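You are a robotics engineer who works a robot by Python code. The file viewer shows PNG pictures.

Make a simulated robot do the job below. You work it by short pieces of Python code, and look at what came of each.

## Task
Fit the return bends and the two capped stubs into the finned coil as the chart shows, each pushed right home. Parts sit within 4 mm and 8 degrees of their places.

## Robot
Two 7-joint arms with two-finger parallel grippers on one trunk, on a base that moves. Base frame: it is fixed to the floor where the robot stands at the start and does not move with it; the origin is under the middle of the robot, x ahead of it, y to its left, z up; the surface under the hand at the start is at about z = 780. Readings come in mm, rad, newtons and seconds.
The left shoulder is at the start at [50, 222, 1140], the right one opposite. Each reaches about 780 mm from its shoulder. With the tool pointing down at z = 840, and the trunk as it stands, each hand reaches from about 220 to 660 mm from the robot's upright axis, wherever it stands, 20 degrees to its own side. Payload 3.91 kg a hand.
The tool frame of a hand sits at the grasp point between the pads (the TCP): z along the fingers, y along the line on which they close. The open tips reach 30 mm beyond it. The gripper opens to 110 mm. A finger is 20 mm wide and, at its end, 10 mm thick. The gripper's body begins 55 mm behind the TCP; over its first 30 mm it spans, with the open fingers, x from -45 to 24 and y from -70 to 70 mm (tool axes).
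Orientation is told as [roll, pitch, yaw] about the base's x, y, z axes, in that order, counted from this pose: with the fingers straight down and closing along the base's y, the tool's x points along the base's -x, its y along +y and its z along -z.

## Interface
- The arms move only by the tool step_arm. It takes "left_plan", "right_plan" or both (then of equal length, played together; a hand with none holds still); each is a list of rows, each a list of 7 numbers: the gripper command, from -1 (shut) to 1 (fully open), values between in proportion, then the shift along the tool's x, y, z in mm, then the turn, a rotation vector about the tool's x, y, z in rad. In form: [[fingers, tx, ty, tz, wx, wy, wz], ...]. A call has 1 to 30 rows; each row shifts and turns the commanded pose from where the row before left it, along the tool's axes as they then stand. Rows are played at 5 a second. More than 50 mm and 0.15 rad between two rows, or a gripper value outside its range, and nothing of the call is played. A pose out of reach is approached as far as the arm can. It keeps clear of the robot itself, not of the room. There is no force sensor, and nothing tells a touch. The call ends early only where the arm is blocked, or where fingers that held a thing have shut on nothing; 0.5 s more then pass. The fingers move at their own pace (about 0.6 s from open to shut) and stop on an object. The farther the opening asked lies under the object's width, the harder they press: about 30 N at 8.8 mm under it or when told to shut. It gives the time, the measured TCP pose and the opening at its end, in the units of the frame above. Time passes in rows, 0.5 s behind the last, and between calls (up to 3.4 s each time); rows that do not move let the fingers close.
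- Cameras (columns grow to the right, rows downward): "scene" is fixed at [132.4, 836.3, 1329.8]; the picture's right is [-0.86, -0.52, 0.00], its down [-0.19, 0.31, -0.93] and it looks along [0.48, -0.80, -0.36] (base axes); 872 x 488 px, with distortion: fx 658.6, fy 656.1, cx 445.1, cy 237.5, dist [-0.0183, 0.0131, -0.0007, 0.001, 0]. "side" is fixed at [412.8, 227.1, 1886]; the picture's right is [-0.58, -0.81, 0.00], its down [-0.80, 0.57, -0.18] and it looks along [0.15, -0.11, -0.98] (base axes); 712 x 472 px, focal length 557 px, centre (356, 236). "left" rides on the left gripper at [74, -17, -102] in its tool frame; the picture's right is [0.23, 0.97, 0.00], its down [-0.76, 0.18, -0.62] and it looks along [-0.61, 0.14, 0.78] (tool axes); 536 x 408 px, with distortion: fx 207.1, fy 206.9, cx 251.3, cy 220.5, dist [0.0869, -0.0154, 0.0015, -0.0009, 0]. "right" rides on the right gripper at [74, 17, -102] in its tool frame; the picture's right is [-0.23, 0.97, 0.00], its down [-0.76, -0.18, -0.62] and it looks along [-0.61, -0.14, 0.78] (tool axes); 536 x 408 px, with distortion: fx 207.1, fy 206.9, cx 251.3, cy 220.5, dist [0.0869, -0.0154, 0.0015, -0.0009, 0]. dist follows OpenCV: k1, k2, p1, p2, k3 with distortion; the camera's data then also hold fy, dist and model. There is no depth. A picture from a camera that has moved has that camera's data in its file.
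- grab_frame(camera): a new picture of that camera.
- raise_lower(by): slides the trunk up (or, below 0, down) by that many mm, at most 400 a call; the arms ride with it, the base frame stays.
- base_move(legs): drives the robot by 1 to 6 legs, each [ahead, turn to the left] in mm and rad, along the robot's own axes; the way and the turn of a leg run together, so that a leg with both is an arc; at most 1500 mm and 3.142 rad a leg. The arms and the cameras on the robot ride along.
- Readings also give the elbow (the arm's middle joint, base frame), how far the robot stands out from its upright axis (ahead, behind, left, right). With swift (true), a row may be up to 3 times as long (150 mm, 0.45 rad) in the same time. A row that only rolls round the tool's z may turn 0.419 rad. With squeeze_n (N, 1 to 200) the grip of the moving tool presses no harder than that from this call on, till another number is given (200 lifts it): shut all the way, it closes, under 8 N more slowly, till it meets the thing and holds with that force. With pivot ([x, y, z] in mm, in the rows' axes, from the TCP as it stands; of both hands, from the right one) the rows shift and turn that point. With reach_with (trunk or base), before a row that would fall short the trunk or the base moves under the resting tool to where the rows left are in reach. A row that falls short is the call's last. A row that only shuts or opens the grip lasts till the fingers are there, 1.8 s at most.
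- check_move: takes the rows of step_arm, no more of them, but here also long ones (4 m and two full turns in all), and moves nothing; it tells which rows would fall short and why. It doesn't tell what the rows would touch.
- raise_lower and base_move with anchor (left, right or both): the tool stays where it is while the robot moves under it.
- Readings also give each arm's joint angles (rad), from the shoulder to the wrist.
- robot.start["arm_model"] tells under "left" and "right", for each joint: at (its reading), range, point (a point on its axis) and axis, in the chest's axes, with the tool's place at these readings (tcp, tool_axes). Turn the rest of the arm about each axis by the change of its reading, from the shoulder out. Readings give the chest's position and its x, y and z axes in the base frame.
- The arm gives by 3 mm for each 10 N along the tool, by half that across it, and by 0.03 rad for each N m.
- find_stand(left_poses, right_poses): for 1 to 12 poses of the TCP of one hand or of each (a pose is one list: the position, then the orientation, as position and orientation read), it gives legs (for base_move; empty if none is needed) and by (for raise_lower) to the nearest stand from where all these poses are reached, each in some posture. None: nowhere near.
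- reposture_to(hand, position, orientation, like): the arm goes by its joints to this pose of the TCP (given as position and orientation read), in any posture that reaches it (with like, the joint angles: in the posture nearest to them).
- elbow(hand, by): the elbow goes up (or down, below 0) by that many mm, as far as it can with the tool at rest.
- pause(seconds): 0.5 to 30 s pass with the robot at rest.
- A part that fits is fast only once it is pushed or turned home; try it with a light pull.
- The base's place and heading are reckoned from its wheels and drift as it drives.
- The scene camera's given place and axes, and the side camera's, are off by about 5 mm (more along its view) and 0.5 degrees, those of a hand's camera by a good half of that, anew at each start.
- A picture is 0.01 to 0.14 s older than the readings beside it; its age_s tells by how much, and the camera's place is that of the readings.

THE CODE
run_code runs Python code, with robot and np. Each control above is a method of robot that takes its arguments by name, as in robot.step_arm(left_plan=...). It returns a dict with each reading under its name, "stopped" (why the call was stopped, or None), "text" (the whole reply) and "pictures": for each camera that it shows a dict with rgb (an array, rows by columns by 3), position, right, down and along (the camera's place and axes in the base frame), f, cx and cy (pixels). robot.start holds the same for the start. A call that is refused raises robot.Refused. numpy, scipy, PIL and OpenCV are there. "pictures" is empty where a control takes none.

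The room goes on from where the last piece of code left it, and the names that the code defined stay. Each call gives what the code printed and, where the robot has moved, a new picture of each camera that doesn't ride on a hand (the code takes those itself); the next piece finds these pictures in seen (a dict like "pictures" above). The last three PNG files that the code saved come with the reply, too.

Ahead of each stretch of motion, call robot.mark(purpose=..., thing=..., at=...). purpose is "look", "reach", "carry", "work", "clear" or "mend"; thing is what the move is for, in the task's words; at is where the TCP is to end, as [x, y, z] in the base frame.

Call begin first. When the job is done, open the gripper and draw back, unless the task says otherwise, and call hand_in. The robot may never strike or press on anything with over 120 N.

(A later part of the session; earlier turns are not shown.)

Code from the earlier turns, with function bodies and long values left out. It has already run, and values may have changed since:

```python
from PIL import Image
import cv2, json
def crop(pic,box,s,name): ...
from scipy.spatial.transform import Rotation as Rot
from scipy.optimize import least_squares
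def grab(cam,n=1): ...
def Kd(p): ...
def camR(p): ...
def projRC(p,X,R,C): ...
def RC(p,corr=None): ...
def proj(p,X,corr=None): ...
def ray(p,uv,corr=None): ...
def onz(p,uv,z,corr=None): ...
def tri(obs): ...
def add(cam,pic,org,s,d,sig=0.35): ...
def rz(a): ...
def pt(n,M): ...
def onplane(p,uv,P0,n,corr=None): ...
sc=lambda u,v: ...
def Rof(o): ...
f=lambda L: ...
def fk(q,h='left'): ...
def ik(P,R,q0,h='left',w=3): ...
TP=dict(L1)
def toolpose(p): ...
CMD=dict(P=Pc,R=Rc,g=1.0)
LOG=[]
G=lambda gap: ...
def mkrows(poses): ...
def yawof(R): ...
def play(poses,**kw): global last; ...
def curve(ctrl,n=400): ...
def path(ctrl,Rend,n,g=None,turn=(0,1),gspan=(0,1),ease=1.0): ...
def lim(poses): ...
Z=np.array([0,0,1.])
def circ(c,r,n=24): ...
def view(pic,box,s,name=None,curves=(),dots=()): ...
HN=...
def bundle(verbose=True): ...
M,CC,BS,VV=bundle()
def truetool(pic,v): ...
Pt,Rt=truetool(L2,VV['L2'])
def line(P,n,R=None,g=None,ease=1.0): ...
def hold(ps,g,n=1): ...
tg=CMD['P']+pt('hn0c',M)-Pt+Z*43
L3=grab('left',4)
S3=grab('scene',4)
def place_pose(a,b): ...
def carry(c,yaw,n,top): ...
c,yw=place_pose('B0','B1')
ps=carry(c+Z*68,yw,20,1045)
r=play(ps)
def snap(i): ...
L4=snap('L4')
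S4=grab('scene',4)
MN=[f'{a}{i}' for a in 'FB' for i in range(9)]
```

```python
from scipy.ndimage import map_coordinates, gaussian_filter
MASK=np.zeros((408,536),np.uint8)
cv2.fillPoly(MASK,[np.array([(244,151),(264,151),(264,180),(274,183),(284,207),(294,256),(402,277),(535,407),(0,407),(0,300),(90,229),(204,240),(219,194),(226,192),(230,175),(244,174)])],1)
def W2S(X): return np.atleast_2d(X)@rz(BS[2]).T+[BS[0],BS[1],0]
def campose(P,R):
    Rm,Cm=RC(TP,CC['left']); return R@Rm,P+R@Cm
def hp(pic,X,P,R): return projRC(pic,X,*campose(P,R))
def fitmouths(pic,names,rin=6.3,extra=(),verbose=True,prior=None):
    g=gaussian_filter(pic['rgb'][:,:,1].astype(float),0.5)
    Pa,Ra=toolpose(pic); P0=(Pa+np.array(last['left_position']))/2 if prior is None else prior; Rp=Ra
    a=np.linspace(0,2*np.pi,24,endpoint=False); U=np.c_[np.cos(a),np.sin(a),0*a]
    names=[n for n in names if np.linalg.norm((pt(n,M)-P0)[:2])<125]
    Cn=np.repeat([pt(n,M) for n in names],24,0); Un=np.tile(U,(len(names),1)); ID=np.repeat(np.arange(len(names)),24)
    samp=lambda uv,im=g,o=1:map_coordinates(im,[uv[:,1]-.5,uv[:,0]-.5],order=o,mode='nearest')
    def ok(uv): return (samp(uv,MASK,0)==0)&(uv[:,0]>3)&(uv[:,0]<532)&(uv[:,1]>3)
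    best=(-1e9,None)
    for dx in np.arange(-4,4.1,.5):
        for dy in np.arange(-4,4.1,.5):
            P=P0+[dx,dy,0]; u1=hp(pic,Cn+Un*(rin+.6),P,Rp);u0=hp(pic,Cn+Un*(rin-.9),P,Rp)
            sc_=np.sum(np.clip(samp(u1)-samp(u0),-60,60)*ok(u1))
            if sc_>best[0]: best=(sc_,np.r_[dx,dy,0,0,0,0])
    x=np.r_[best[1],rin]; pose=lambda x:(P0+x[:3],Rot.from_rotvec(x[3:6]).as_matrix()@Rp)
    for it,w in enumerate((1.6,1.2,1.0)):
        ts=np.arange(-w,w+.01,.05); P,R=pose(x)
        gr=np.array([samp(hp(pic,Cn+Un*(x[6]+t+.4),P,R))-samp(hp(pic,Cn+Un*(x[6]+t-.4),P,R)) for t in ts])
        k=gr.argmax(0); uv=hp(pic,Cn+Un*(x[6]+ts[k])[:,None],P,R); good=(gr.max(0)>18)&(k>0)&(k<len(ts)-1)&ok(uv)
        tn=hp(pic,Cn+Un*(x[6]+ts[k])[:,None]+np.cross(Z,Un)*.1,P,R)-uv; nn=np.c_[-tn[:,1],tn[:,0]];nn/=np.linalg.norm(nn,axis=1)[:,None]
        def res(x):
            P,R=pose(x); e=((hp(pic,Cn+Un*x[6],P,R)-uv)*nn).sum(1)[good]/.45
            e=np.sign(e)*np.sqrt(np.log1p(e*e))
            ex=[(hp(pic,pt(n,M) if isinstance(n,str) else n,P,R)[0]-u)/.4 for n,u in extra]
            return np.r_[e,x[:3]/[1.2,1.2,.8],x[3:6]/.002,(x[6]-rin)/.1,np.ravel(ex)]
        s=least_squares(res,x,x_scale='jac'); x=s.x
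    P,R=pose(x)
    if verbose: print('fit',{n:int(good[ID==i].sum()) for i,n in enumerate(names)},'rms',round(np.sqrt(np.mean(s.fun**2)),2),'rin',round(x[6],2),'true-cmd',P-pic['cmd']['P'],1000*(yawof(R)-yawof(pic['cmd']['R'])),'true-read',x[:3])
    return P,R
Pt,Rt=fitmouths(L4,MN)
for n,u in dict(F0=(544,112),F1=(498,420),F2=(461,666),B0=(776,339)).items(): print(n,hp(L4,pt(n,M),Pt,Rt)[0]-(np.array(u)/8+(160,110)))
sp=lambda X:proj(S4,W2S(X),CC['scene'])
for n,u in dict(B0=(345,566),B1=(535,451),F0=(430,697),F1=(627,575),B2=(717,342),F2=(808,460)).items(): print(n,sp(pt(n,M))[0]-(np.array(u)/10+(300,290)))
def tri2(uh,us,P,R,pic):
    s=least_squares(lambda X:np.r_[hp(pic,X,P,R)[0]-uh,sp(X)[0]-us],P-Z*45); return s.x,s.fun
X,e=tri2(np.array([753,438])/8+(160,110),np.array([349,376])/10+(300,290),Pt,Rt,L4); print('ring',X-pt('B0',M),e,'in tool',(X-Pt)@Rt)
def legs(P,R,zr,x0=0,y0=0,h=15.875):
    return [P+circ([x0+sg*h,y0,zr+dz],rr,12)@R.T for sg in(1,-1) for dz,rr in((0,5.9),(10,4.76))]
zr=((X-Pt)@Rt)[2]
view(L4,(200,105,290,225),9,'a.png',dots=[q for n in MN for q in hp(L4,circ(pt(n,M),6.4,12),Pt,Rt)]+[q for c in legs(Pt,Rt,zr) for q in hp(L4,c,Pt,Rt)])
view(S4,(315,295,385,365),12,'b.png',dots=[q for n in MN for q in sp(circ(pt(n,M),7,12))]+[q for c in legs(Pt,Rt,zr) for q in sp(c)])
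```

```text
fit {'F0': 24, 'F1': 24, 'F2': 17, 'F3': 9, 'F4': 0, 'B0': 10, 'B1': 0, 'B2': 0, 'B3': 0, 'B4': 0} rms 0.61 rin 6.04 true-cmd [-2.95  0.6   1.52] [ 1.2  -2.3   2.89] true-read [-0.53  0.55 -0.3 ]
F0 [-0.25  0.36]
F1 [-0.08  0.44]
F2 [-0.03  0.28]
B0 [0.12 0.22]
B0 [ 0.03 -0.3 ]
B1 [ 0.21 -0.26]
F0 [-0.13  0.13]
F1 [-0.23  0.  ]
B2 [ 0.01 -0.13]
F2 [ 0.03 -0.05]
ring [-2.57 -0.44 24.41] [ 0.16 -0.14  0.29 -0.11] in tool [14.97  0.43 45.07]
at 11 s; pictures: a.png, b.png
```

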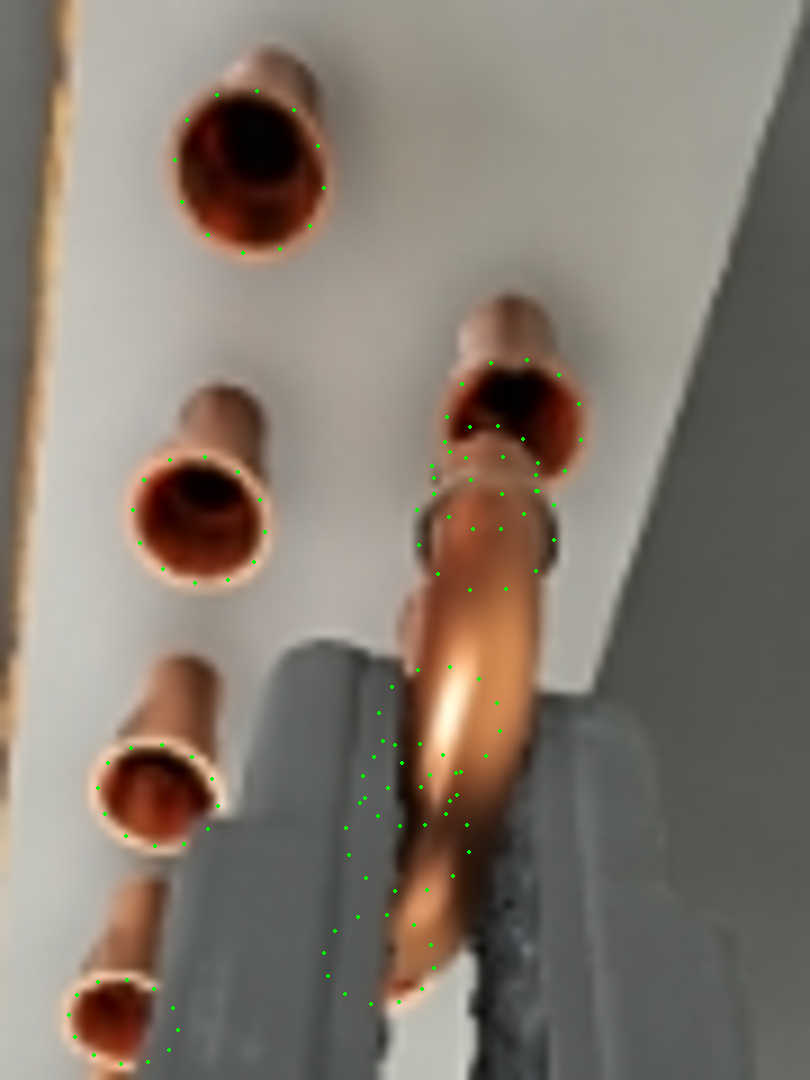

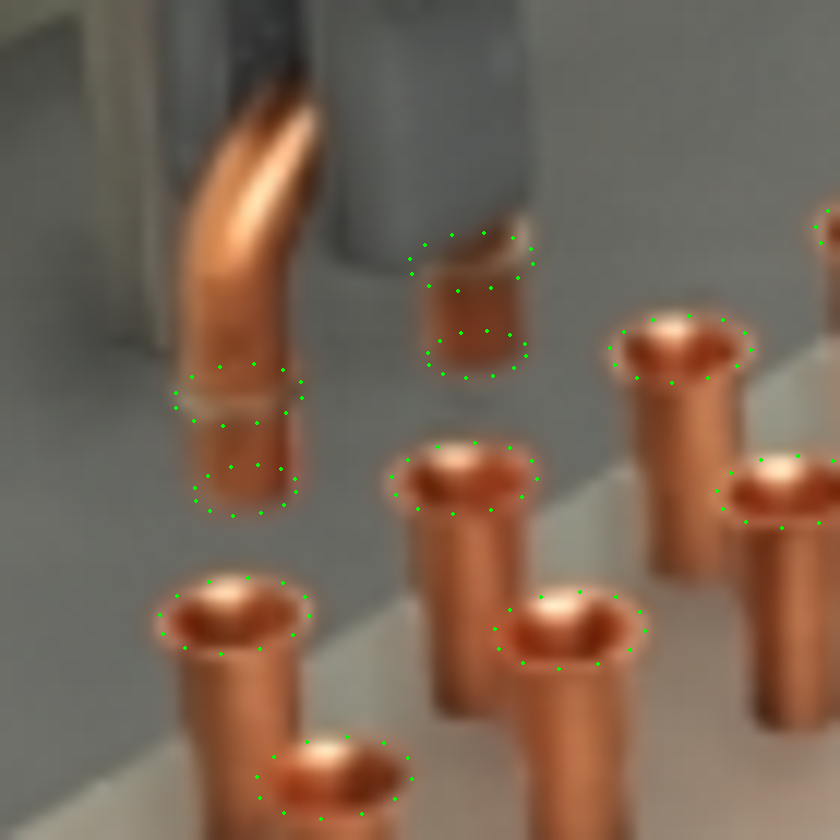

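```python
r=play(line(CMD['P']+[2.6,0.3,-12],3))
L5=snap('L5'); S5=grab('scene',4)
Pt,Rt=fitmouths(L5,MN,rin=6.0)
print('ring-mouth',Pt+Rt@[15.1,.35,44.5]-pt('B0',M),Pt+Rt@[15.1-31.75,.35,44.5]-pt('B1',M))
def duo(L,S,c,P=None,R=None,lg=(),name='a.png'):
    u,v=sp(c+Z*8)[0].astype(int)
    a=view(L,(200,115,300,225),6,dots=[] if P is None else [q for n in MN for q in hp(L,circ(pt(n,M),6.4,8),P,R)]+[q for k in lg[:1] for q in hp(L,k,P,R)])
    b=view(S,(u-36,v-33,u+36,v+33),10,dots=[q for k in lg for q in sp(k)])
    Image.fromarray(np.hstack([a,b])).save(name)
duo(L5,S5,c,Pt,Rt,legs(Pt,Rt,44.5,-.8,.35))
```

```text
t 11.7 stopped None cmd [ 573.41  335.73 1007.33] meas-cmd [1.29 0.97 1.17] rot mrad [-2.  -3.   4.9] gap 8.5 elbow [310.4, 434.9, 1150.9] chest [104.9, -27.1, 1142.9]
cam-cmd [-0.41  0.17  2.11] [-1.07 -2.18  4.38]
fit {'F0': 24, 'F1': 24, 'F2': 21, 'F3': 13, 'F4': 0, 'B0': 3, 'B1': 0, 'B2': 0, 'B3': 0, 'B4': 0} rms 0.59 rin 5.94 true-cmd [-0.84  1.66  1.37] [-1.31 -2.02  4.17] true-read [-1.28  1.09 -0.26]
ring-mouth [ 1.94  1.09 12.84] [ 2.07  1.07 12.91]
at 12 s; pictures: scene, side, a.png
```

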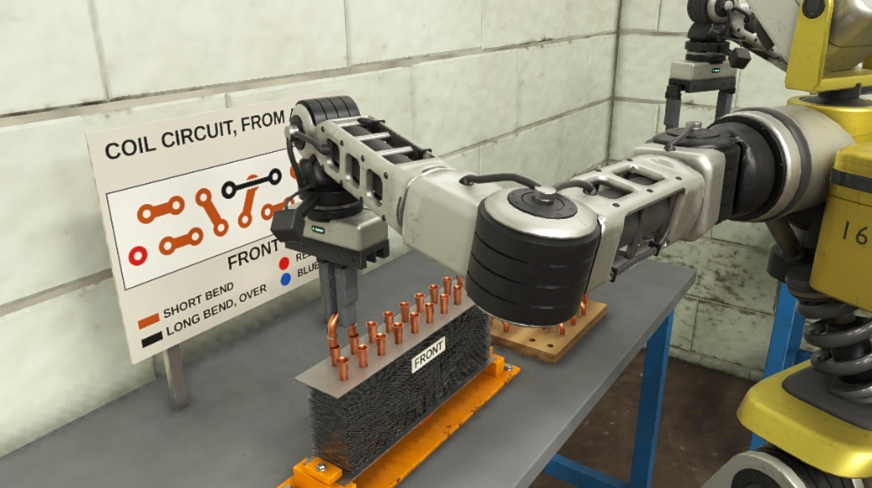

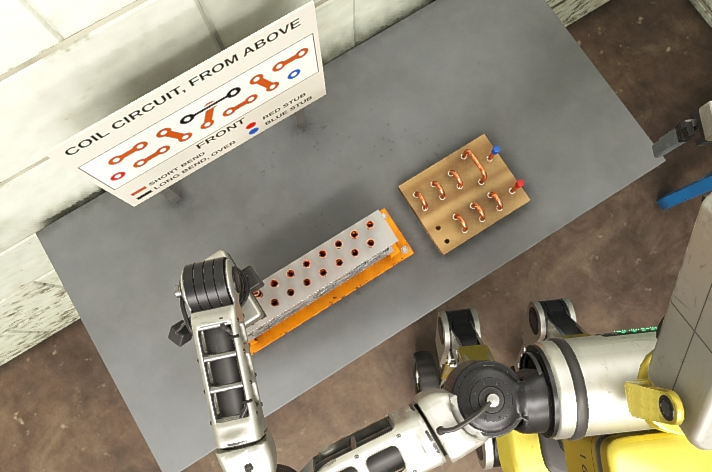

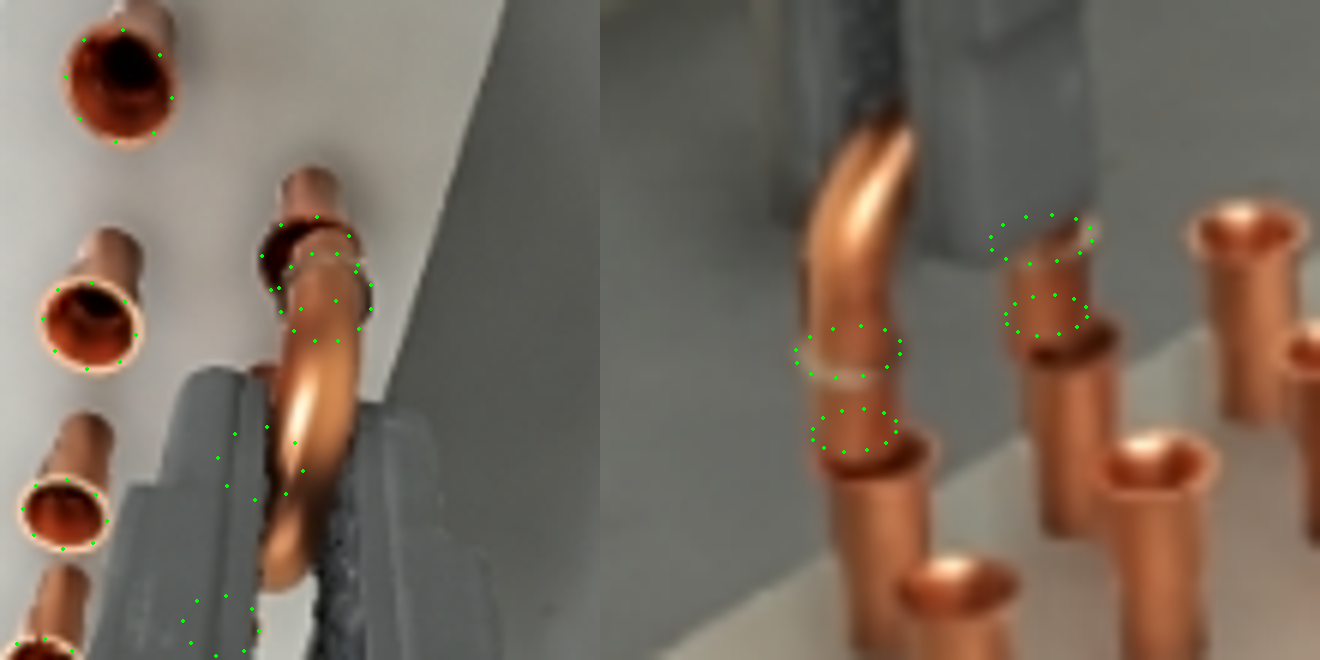

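```python
r=play(line(CMD['P']+[-1.7,-1.0,-2],2))
L6=snap('L6'); S6=grab('scene',4)
Pt,Rt=fitmouths(L6,MN,rin=6.0)
print('ring-mouth',Pt+Rt@[15.1,.35,44.5]-pt('B0',M),Pt+Rt@[15.1-31.75,.35,44.5]-pt('B1',M))
duo(L6,S6,c,Pt,Rt,legs(Pt,Rt,44.5,-.8,.35))
for cm,rr in LOG:
    p,R_,_=fk(rr['left_joint angles']); A=np.array(rr['chest axes']).T
    print(A@p+rr['chest position']-cm['P'],np.array(rr['left_position'])-cm['P'],rr['left_joint angles'],rr['chest axes'][2])
```

```text
t 12.5 stopped None cmd [ 571.71  334.73 1005.33] meas-cmd [1.39 0.77 0.07] rot mrad [ 1.  -2.   3.9] gap 8.5 elbow [304.3, 435.1, 1148.1] chest [104.8, -27.1, 1142.9]
cam-cmd [ 0.33 -0.98  1.49] [ 0.27 -1.6   4.36]
fit {'F0': 24, 'F1': 24, 'F2': 19, 'F3': 12, 'F4': 0, 'B0': 6, 'B1': 0, 'B2': 0, 'B3': 0, 'B4': 0} rms 0.56 rin 5.96 true-cmd [-1.01  0.27  1.51] [-0.13 -2.29  3.79] true-read [-1.87  0.37  0.73]
ring-mouth [ 0.12 -1.32 10.97] [ 0.24 -1.34 11.05]
[ 1.46  0.58 -0.1 ] [1.63 0.57 0.65] [1.607, 0.935, -1.932, 2.239, 1.382, -1.299, 1.782] [0.0, 0.0001, 1.0]
[ 0.38 -0.    0.71] [ 0.96 -0.13  0.95] [1.536, 0.916, -1.963, 2.208, 1.3, -1.25, 1.794] [0.0, 0.0, 1.0]
[-0.85  1.09  2.13] [-1.91  0.77  1.37] [1.559, 2.002, -1.333, 1.897, 1.651, -1.782, -1.203] [0.0, 0.0, 1.0]
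[0.77 1.76 0.99] [1.29 0.97 1.17] [1.546, 1.998, -1.37, 1.887, 1.639, -1.737, -1.21] [0.0001, 0.0, 1.0]
[0.95 0.46 2.15] [1.39 0.77 0.07] [1.545, 2.002, -1.372, 1.899, 1.641, -1.731, -1.203] [0.0, 0.0, 1.0]
at 13 s; pictures: scene, side, a.png
```

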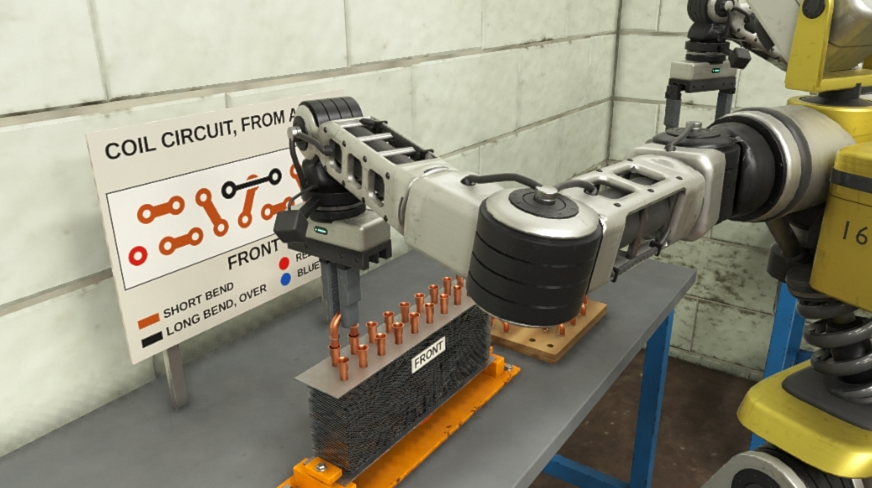

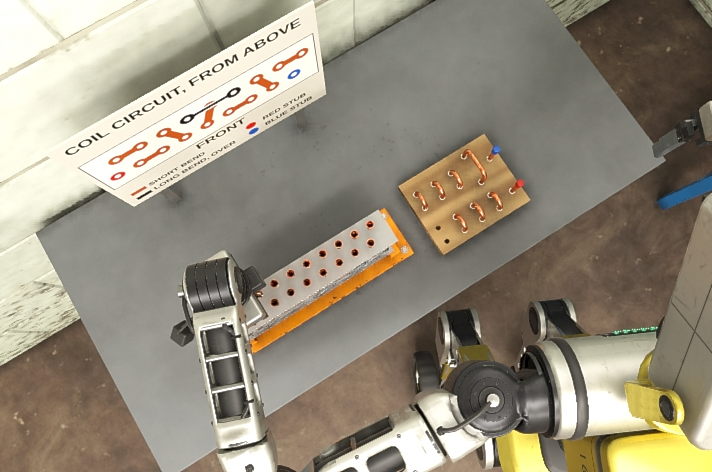

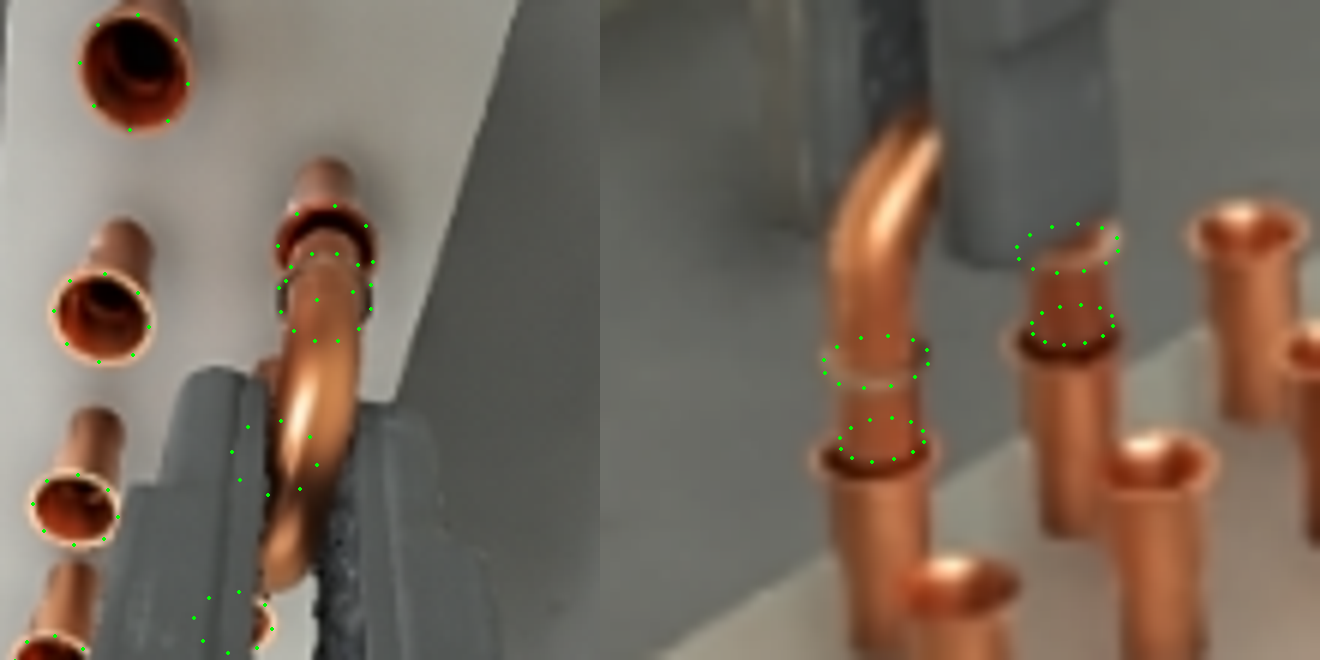

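```python
robot.mark(purpose='work',thing='short return bend',at=[float(v) for v in c+Z*43])
p0=CMD['P']+[0,.6,0]
r=play([(p0-Z*d,CMD['R'],-1) for d in (1,4,8,12,15)])
L7=snap('L7'); S7=grab('scene',4)
Pt,Rt=fitmouths(L7,[n for n in MN if n not in('B0','B1')],rin=6.0)
print('ring-mouth',Pt+Rt@[15.1,.35,44.5]-pt('B0',M),Pt+Rt@[15.1-31.75,.35,44.5]-pt('B1',M))
duo(L7,S7,c,Pt,Rt,legs(Pt,Rt,44.5,-.8,.35)[::2])
```

```text
t 13.7 stopped None cmd [571.71 335.33 990.33] meas-cmd [ 0.99 -0.63  6.07] rot mrad [1.  2.  5.9] gap 8.5 elbow [306.1, 434.7, 1151.5] chest [103.9, -29.0, 1142.2]
cam-cmd [-0.28  0.58  6.43] [0.69 2.06 3.41]
fit {'F0': 24, 'F1': 24, 'F2': 17, 'F3': 12, 'F4': 0, 'B2': 0, 'B3': 0, 'B4': 0} rms 0.54 rin 5.98 true-cmd [-0.61  0.66  5.88] [0.6  1.98 3.57] true-read [-0.97  0.68 -0.37]
ring-mouth [ 0.57 -0.14  0.41] [ 0.68 -0.16  0.35]
at 14 s; pictures: scene, side, a.png
```

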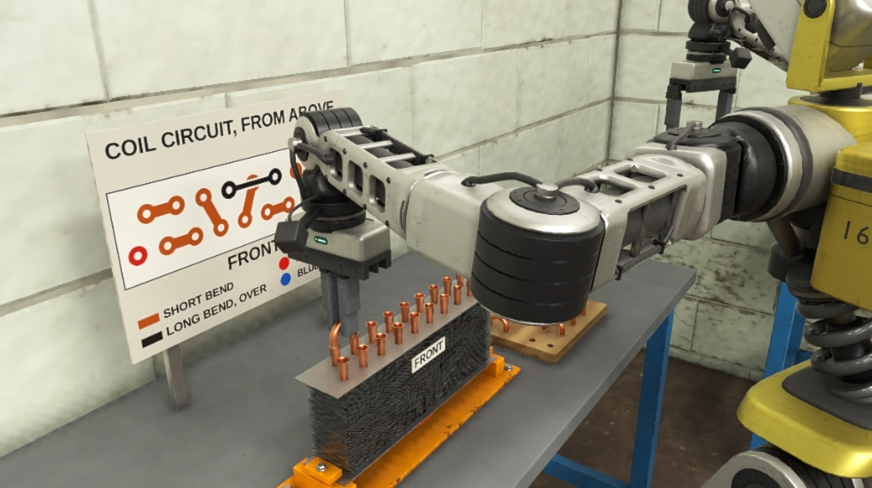

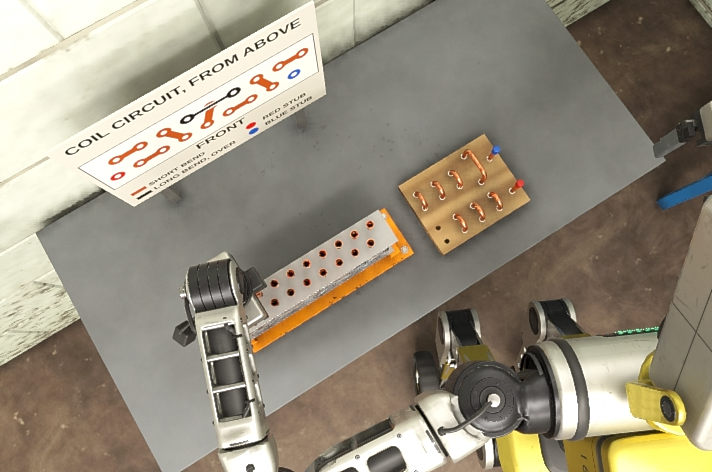

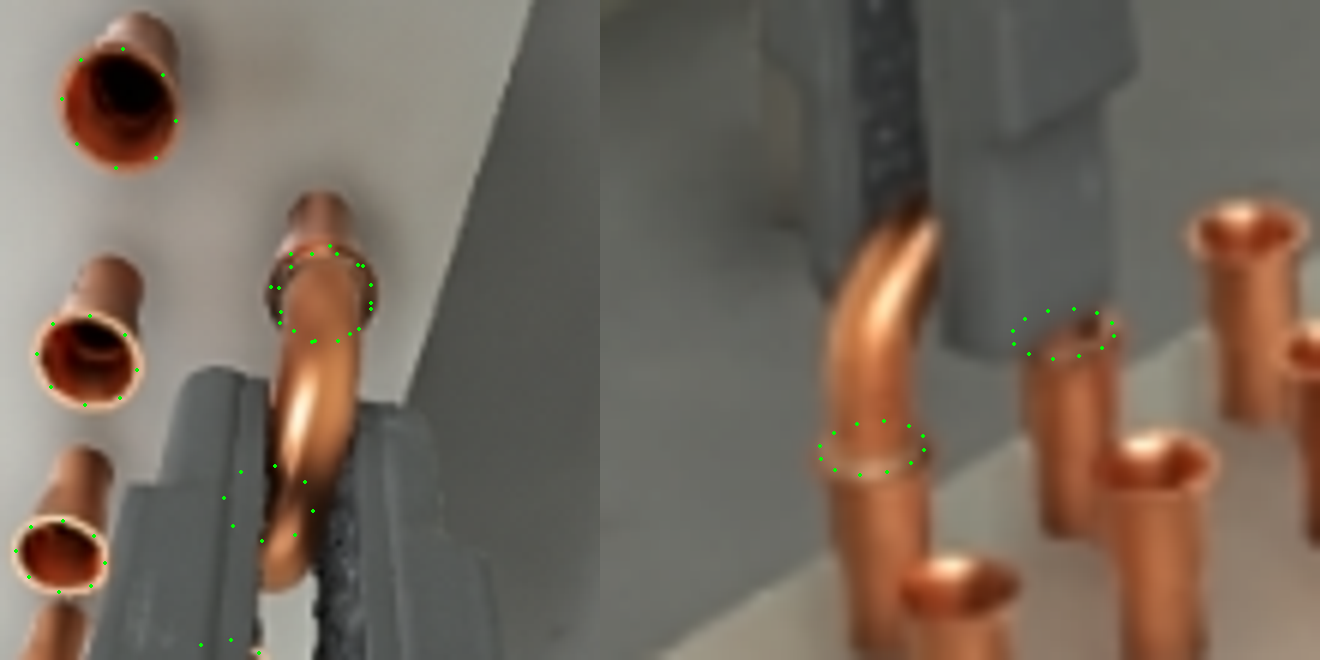

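```python
r=play([(CMD['P']-Z*d,CMD['R'],-1) for d in (2.5,5)])
L8=snap('L8'); S8=grab('scene',4)
FREE=[n for n in MN if n not in('B0','B1')]
Pt,Rt=fitmouths(L8,FREE,rin=6.0)
print('ring-mouth',Pt+Rt@[15.1,.35,44.5]-pt('B0',M),Pt+Rt@[15.1-31.75,.35,44.5]-pt('B1',M))
duo(L8,S8,c,Pt,Rt,legs(Pt,Rt,44.5,-.8,.35)[::2])
```

```text
t 14.4 stopped None cmd [571.71 335.33 985.33] meas-cmd [ 0.59  0.97 10.97] rot mrad [11.   1.   6.9] gap 8.9 elbow [305.0, 433.4, 1151.2] chest [102.3, -27.9, 1142.2]
cam-cmd [ 0.02 -1.18 10.48] [8.59 0.59 6.05]
fit {'F0': 23, 'F1': 24, 'F2': 18, 'F3': 12, 'F4': 0, 'B2': 0, 'B3': 0, 'B4': 0} rms 0.57 rin 5.97 true-cmd [-0.56  0.53 10.07] [8.67 0.66 5.18] true-read [-0.86  0.64 -0.65]
ring-mouth [ 0.96 -0.35 -0.42] [ 1.12 -0.37 -0.44]
at 14 s; pictures: scene, side, a.png
```

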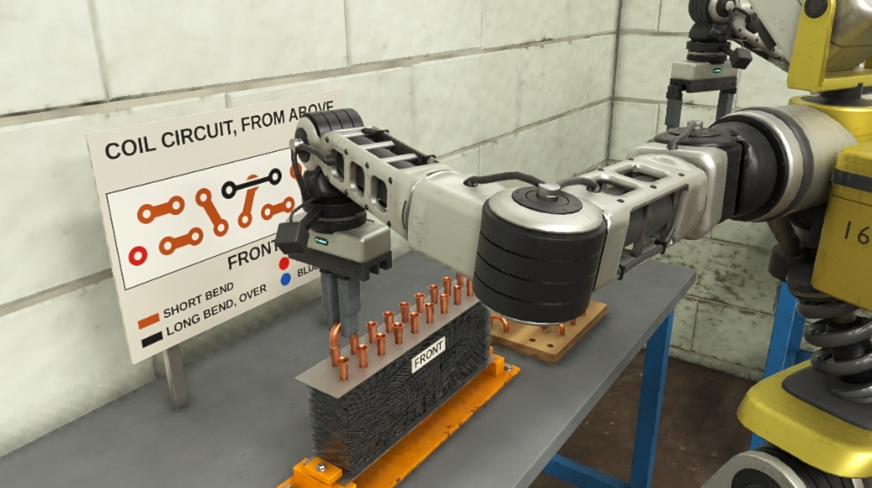

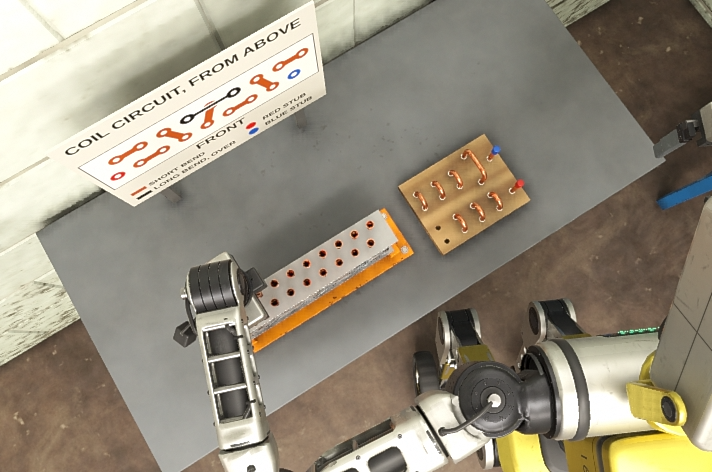

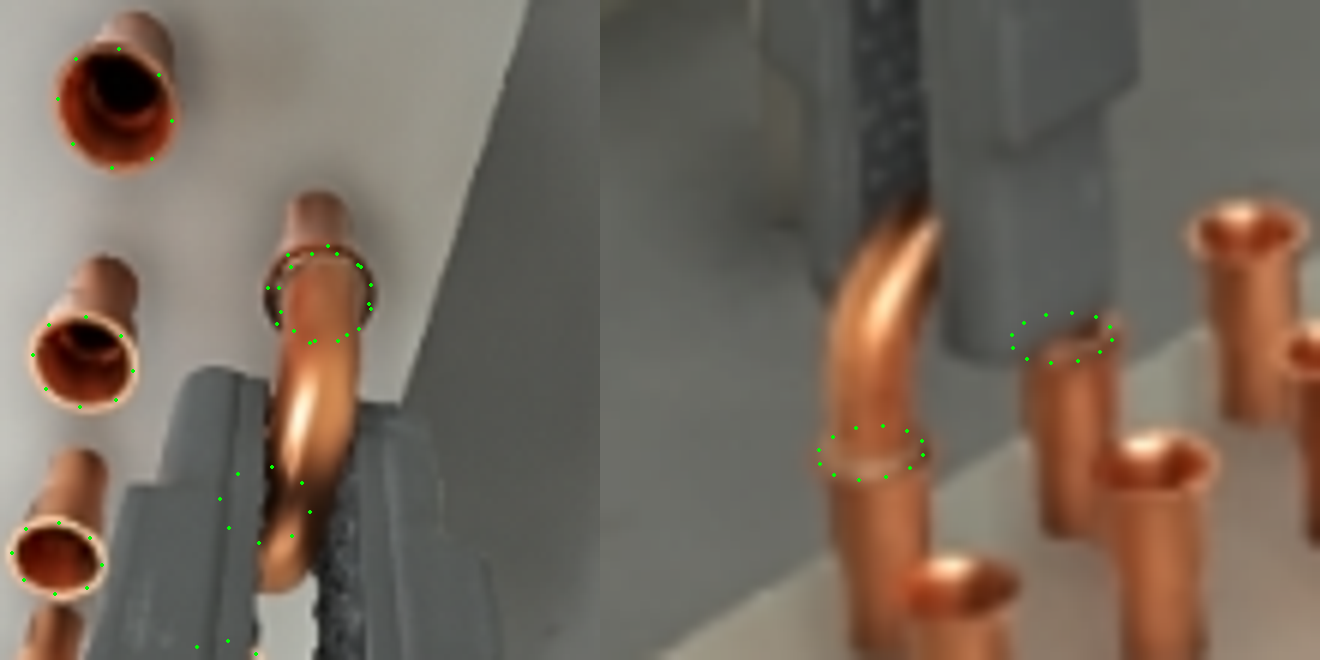

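```python
r=play([(np.r_[CMD['P'][:2],z],CMD['R'],-1) for z in (990.5,994.5,996.7)])
L9=snap('L9'); S9=grab('scene',4)
Pt,Rt=fitmouths(L9,FREE,rin=6.0)
print('ring-mouth',Pt+Rt@[15.1,.35,44.5]-pt('B0',M),Pt+Rt@[15.1-31.75,.35,44.5]-pt('B1',M))
duo(L9,S9,c)
```

```text
t 15.3 stopped None cmd [571.71 335.33 996.7 ] meas-cmd [ 1.59 -0.43 -0.5 ] rot mrad [1.  3.  1.9] gap 8.7 elbow [305.7, 434.7, 1152.2] chest [104.8, -26.1, 1142.4]
cam-cmd [ 1.   -1.27  1.06] [-2.18  1.4   3.05]
fit {'F0': 24, 'F1': 24, 'F2': 17, 'F3': 12, 'F4': 0, 'B2': 0, 'B3': 0, 'B4': 0} rms 0.66 rin 5.98 true-cmd [-0.33  0.15  0.03] [-2.38  1.38  2.98] true-read [-1.63  1.01 -0.25]
ring-mouth [ 0.72 -0.66  0.91] [ 0.81 -0.68  0.87]
at 15 s; pictures: scene, side, a.png
```

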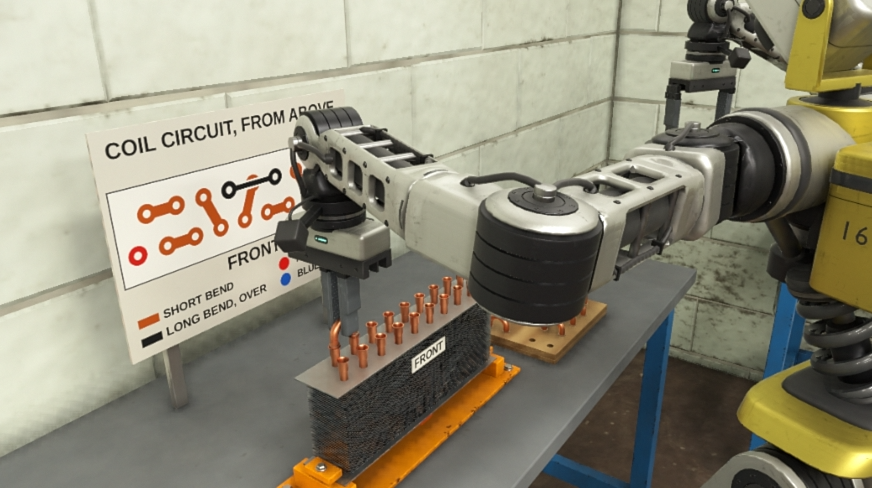

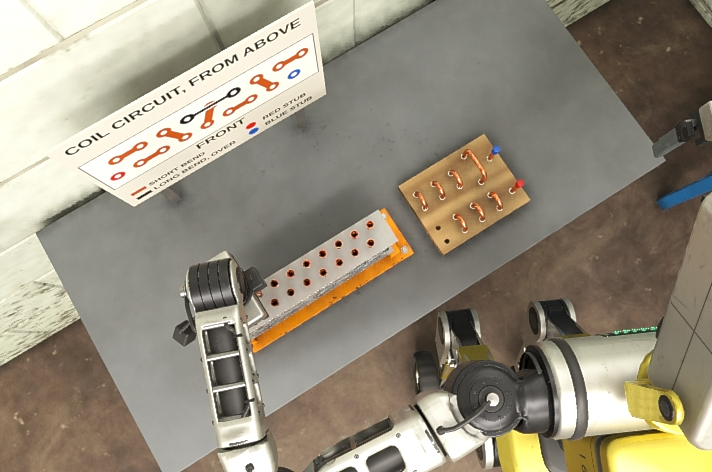

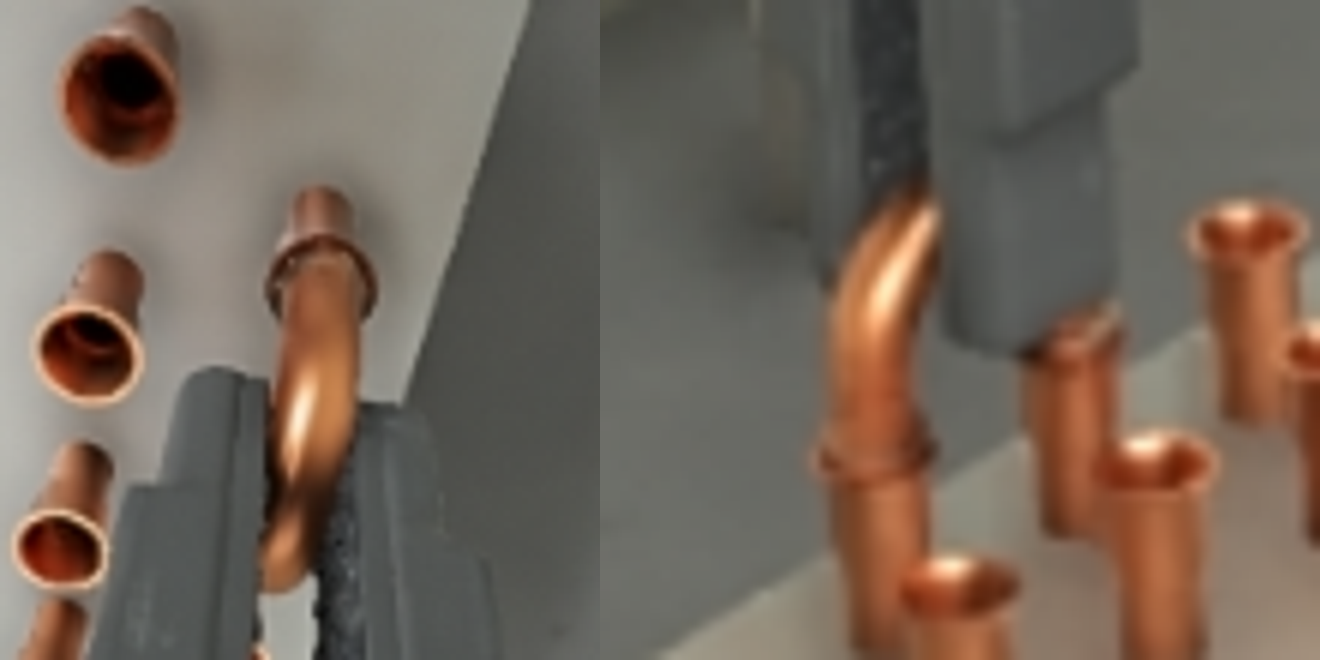

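```python
Image.fromarray(np.hstack([view(S,(324,316,364,356),11) for S in (S7,S8,S9)])).save('a.png')
Image.fromarray(np.hstack([view(S,(236,140,272,220),9) for S in (L6,L7,L8,L9)])).save('b.png')
def shift(A,B,box,ch=None):
    x0,y0,x1,y1=box; f=lambda p:gaussian_filter((p['rgb'][:,:,0].astype(float)-p['rgb'][:,:,2])/(p['rgb'].astype(float).sum(2)+30),.6)
    a,b=f(A),f(B); yy,xx=np.mgrid[y0:y1,x0:x1]
    s=least_squares(lambda d:(map_coordinates(b,[yy+d[1],xx+d[0]],order=3)*d[2]-a[y0:y1,x0:x1]).ravel(),[0,0,1.]); return s.x
print(shift(S8,S7,(327,319,342,332)),shift(S8,S9,(327,319,342,332)))
```

```text
[-0.05  0.12  1.01] [ 0.14 -1.51  1.02]
at 15 s; pictures: a.png, b.png
```

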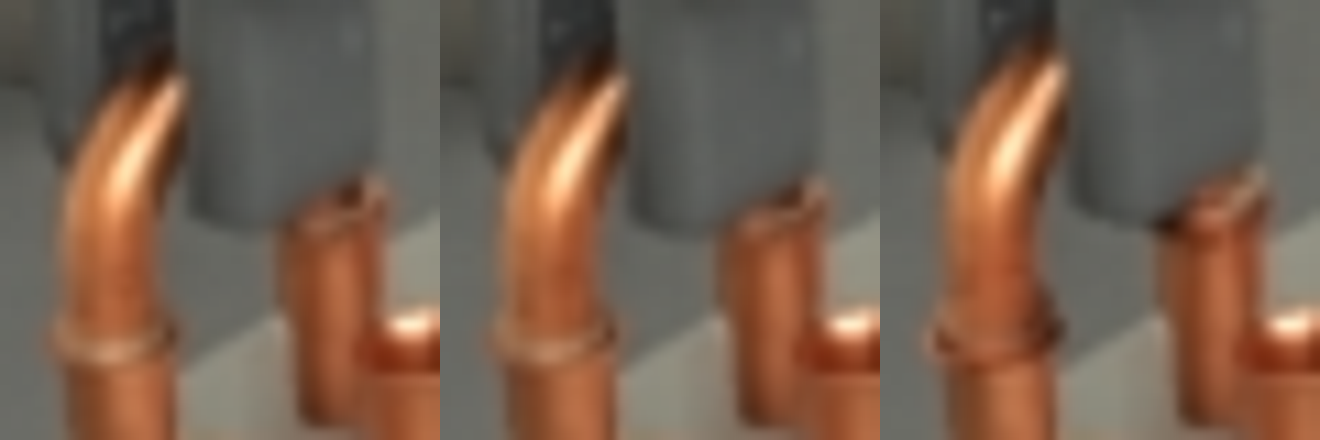

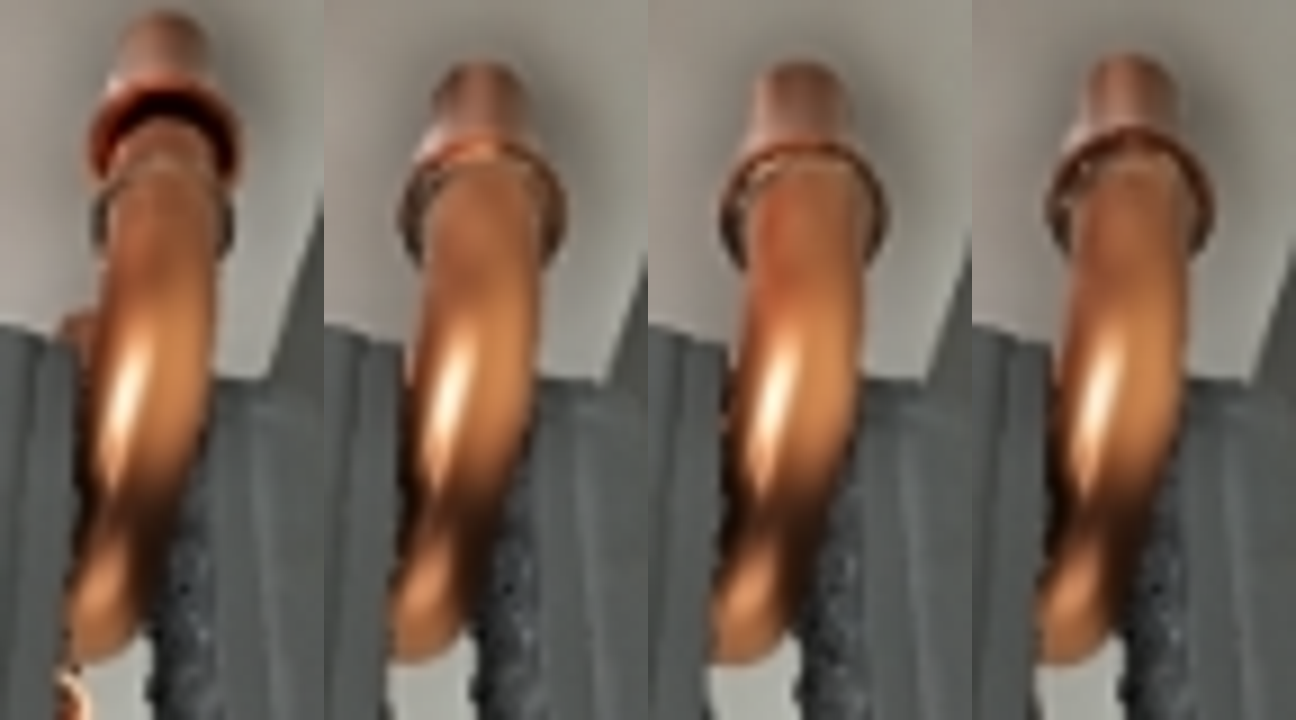

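```python
robot.mark(purpose='mend',thing='short return bend',at=[float(v) for v in CMD['P']+Z*13])
r=play(line(CMD['P']+Z*13,3))
L10=snap('L10'); S10=grab('scene',4)
Pt,Rt=fitmouths(L10,MN,rin=6.0)
print('ring-mouth',Pt+Rt@[15.1,.35,44.5]-pt('B0',M),Pt+Rt@[15.1-31.75,.35,44.5]-pt('B1',M))
duo(L10,S10,c,Pt,Rt,legs(Pt,Rt,44.5,-.8,.35))
Image.fromarray(np.hstack([view(S,(236,140,272,220),9) for S in (L5,L10)]+[view(S,(324,308,364,356),15) for S in (S10,)])).save('b.png')
```

```text
t 16.2 stopped None cmd [ 571.71  335.33 1009.7 ] meas-cmd [0.99 0.27 1.5 ] rot mrad [-1.  -4.   2.9] gap 8.7 elbow [305.9, 433.8, 1151.3] chest [104.8, -26.4, 1142.6]
cam-cmd [0.08 0.48 2.53] [ 0.43 -2.92  3.55]
fit {'F0': 24, 'F1': 24, 'F2': 18, 'F3': 13, 'F4': 0, 'B0': 6, 'B1': 0, 'B2': 0, 'B3': 0, 'B4': 0} rms 0.59 rin 5.99 true-cmd [-0.62  0.69  1.43] [ 0.45 -2.56  2.82] true-read [-1.15  0.32 -0.58]
ring-mouth [ 0.55 -0.31 15.26] [ 0.64 -0.33 15.34]
at 16 s; pictures: scene, side, a.png, b.png
```

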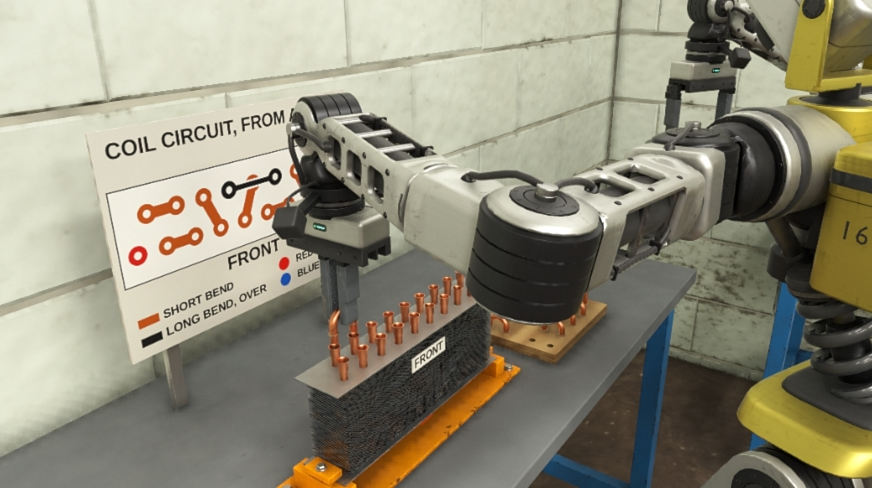

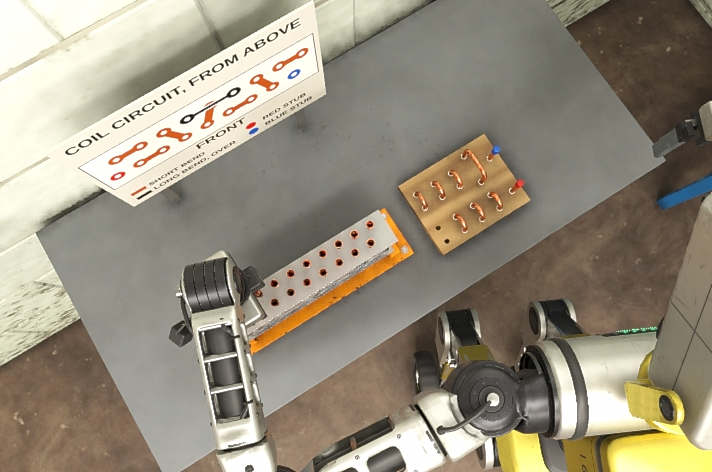

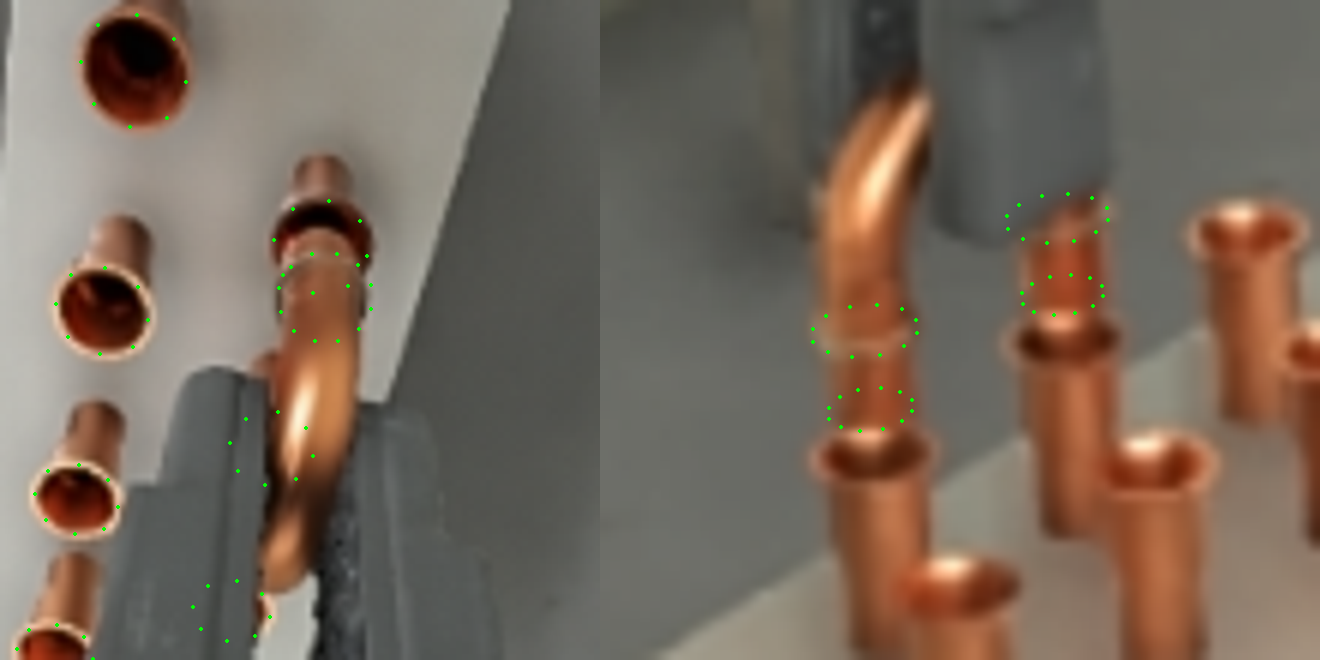

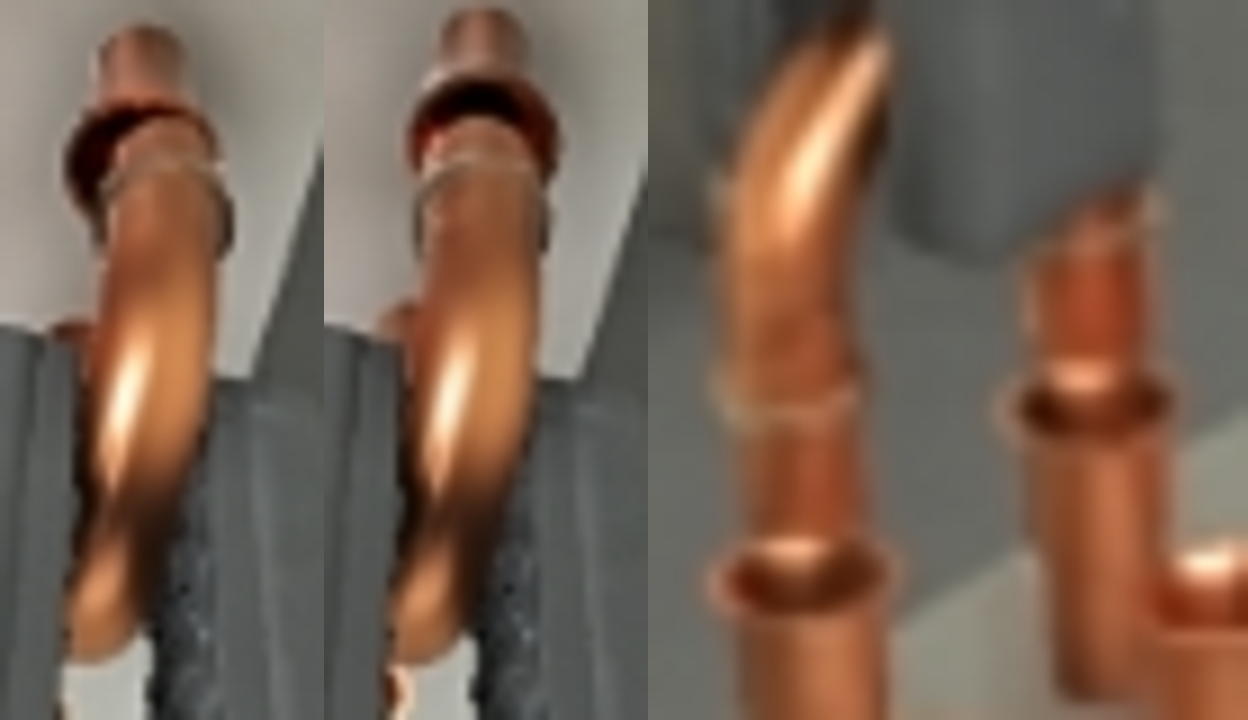

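```python
robot.mark(purpose='work',thing='short return bend',at=[float(v) for v in c+Z*44])
Rn=Rot.from_rotvec([0,.004,0]).as_matrix()@CMD['R']
r=play(line(np.r_[CMD['P'][:2]+[.2,0],996.2],4,R=Rn))
L11=snap('L11'); S11=grab('scene',4)
Pt,Rt=fitmouths(L11,FREE,rin=6.0)
print('ring-mouth',Pt+Rt@[15.1,.35,44.5]-pt('B0',M),Pt+Rt@[15.1-31.75,.35,44.5]-pt('B1',M))
print(shift(S8,S11,(327,319,342,332)))
Image.fromarray(np.hstack([view(S,(324,316,364,356),11) for S in (S8,S9,S11)])).save('a.png')
```

```text
t 17.3 stopped None cmd [571.91 335.33 996.2 ] meas-cmd [-0.21 -0.13  2.  ] rot mrad [7.  0.2 1.9] gap 8.7 elbow [302.6, 433.5, 1152.1] chest [104.9, -26.3, 1142.6]
cam-cmd [ 0.25 -0.08  3.54] [8.23 2.   2.89]
fit {'F0': 23, 'F1': 24, 'F2': 17, 'F3': 11, 'F4': 0, 'B2': 0, 'B3': 0, 'B4': 0} rms 0.56 rin 5.97 true-cmd [-1.03  0.42  2.46] [8.13 2.   2.28] true-read [-1.05  0.52 -0.31]
ring-mouth [ 0.52 -0.4   2.86] [ 0.59 -0.42  2.8 ]
[ 0.05 -2.46  1.01]
at 17 s; pictures: scene, side, a.png
```

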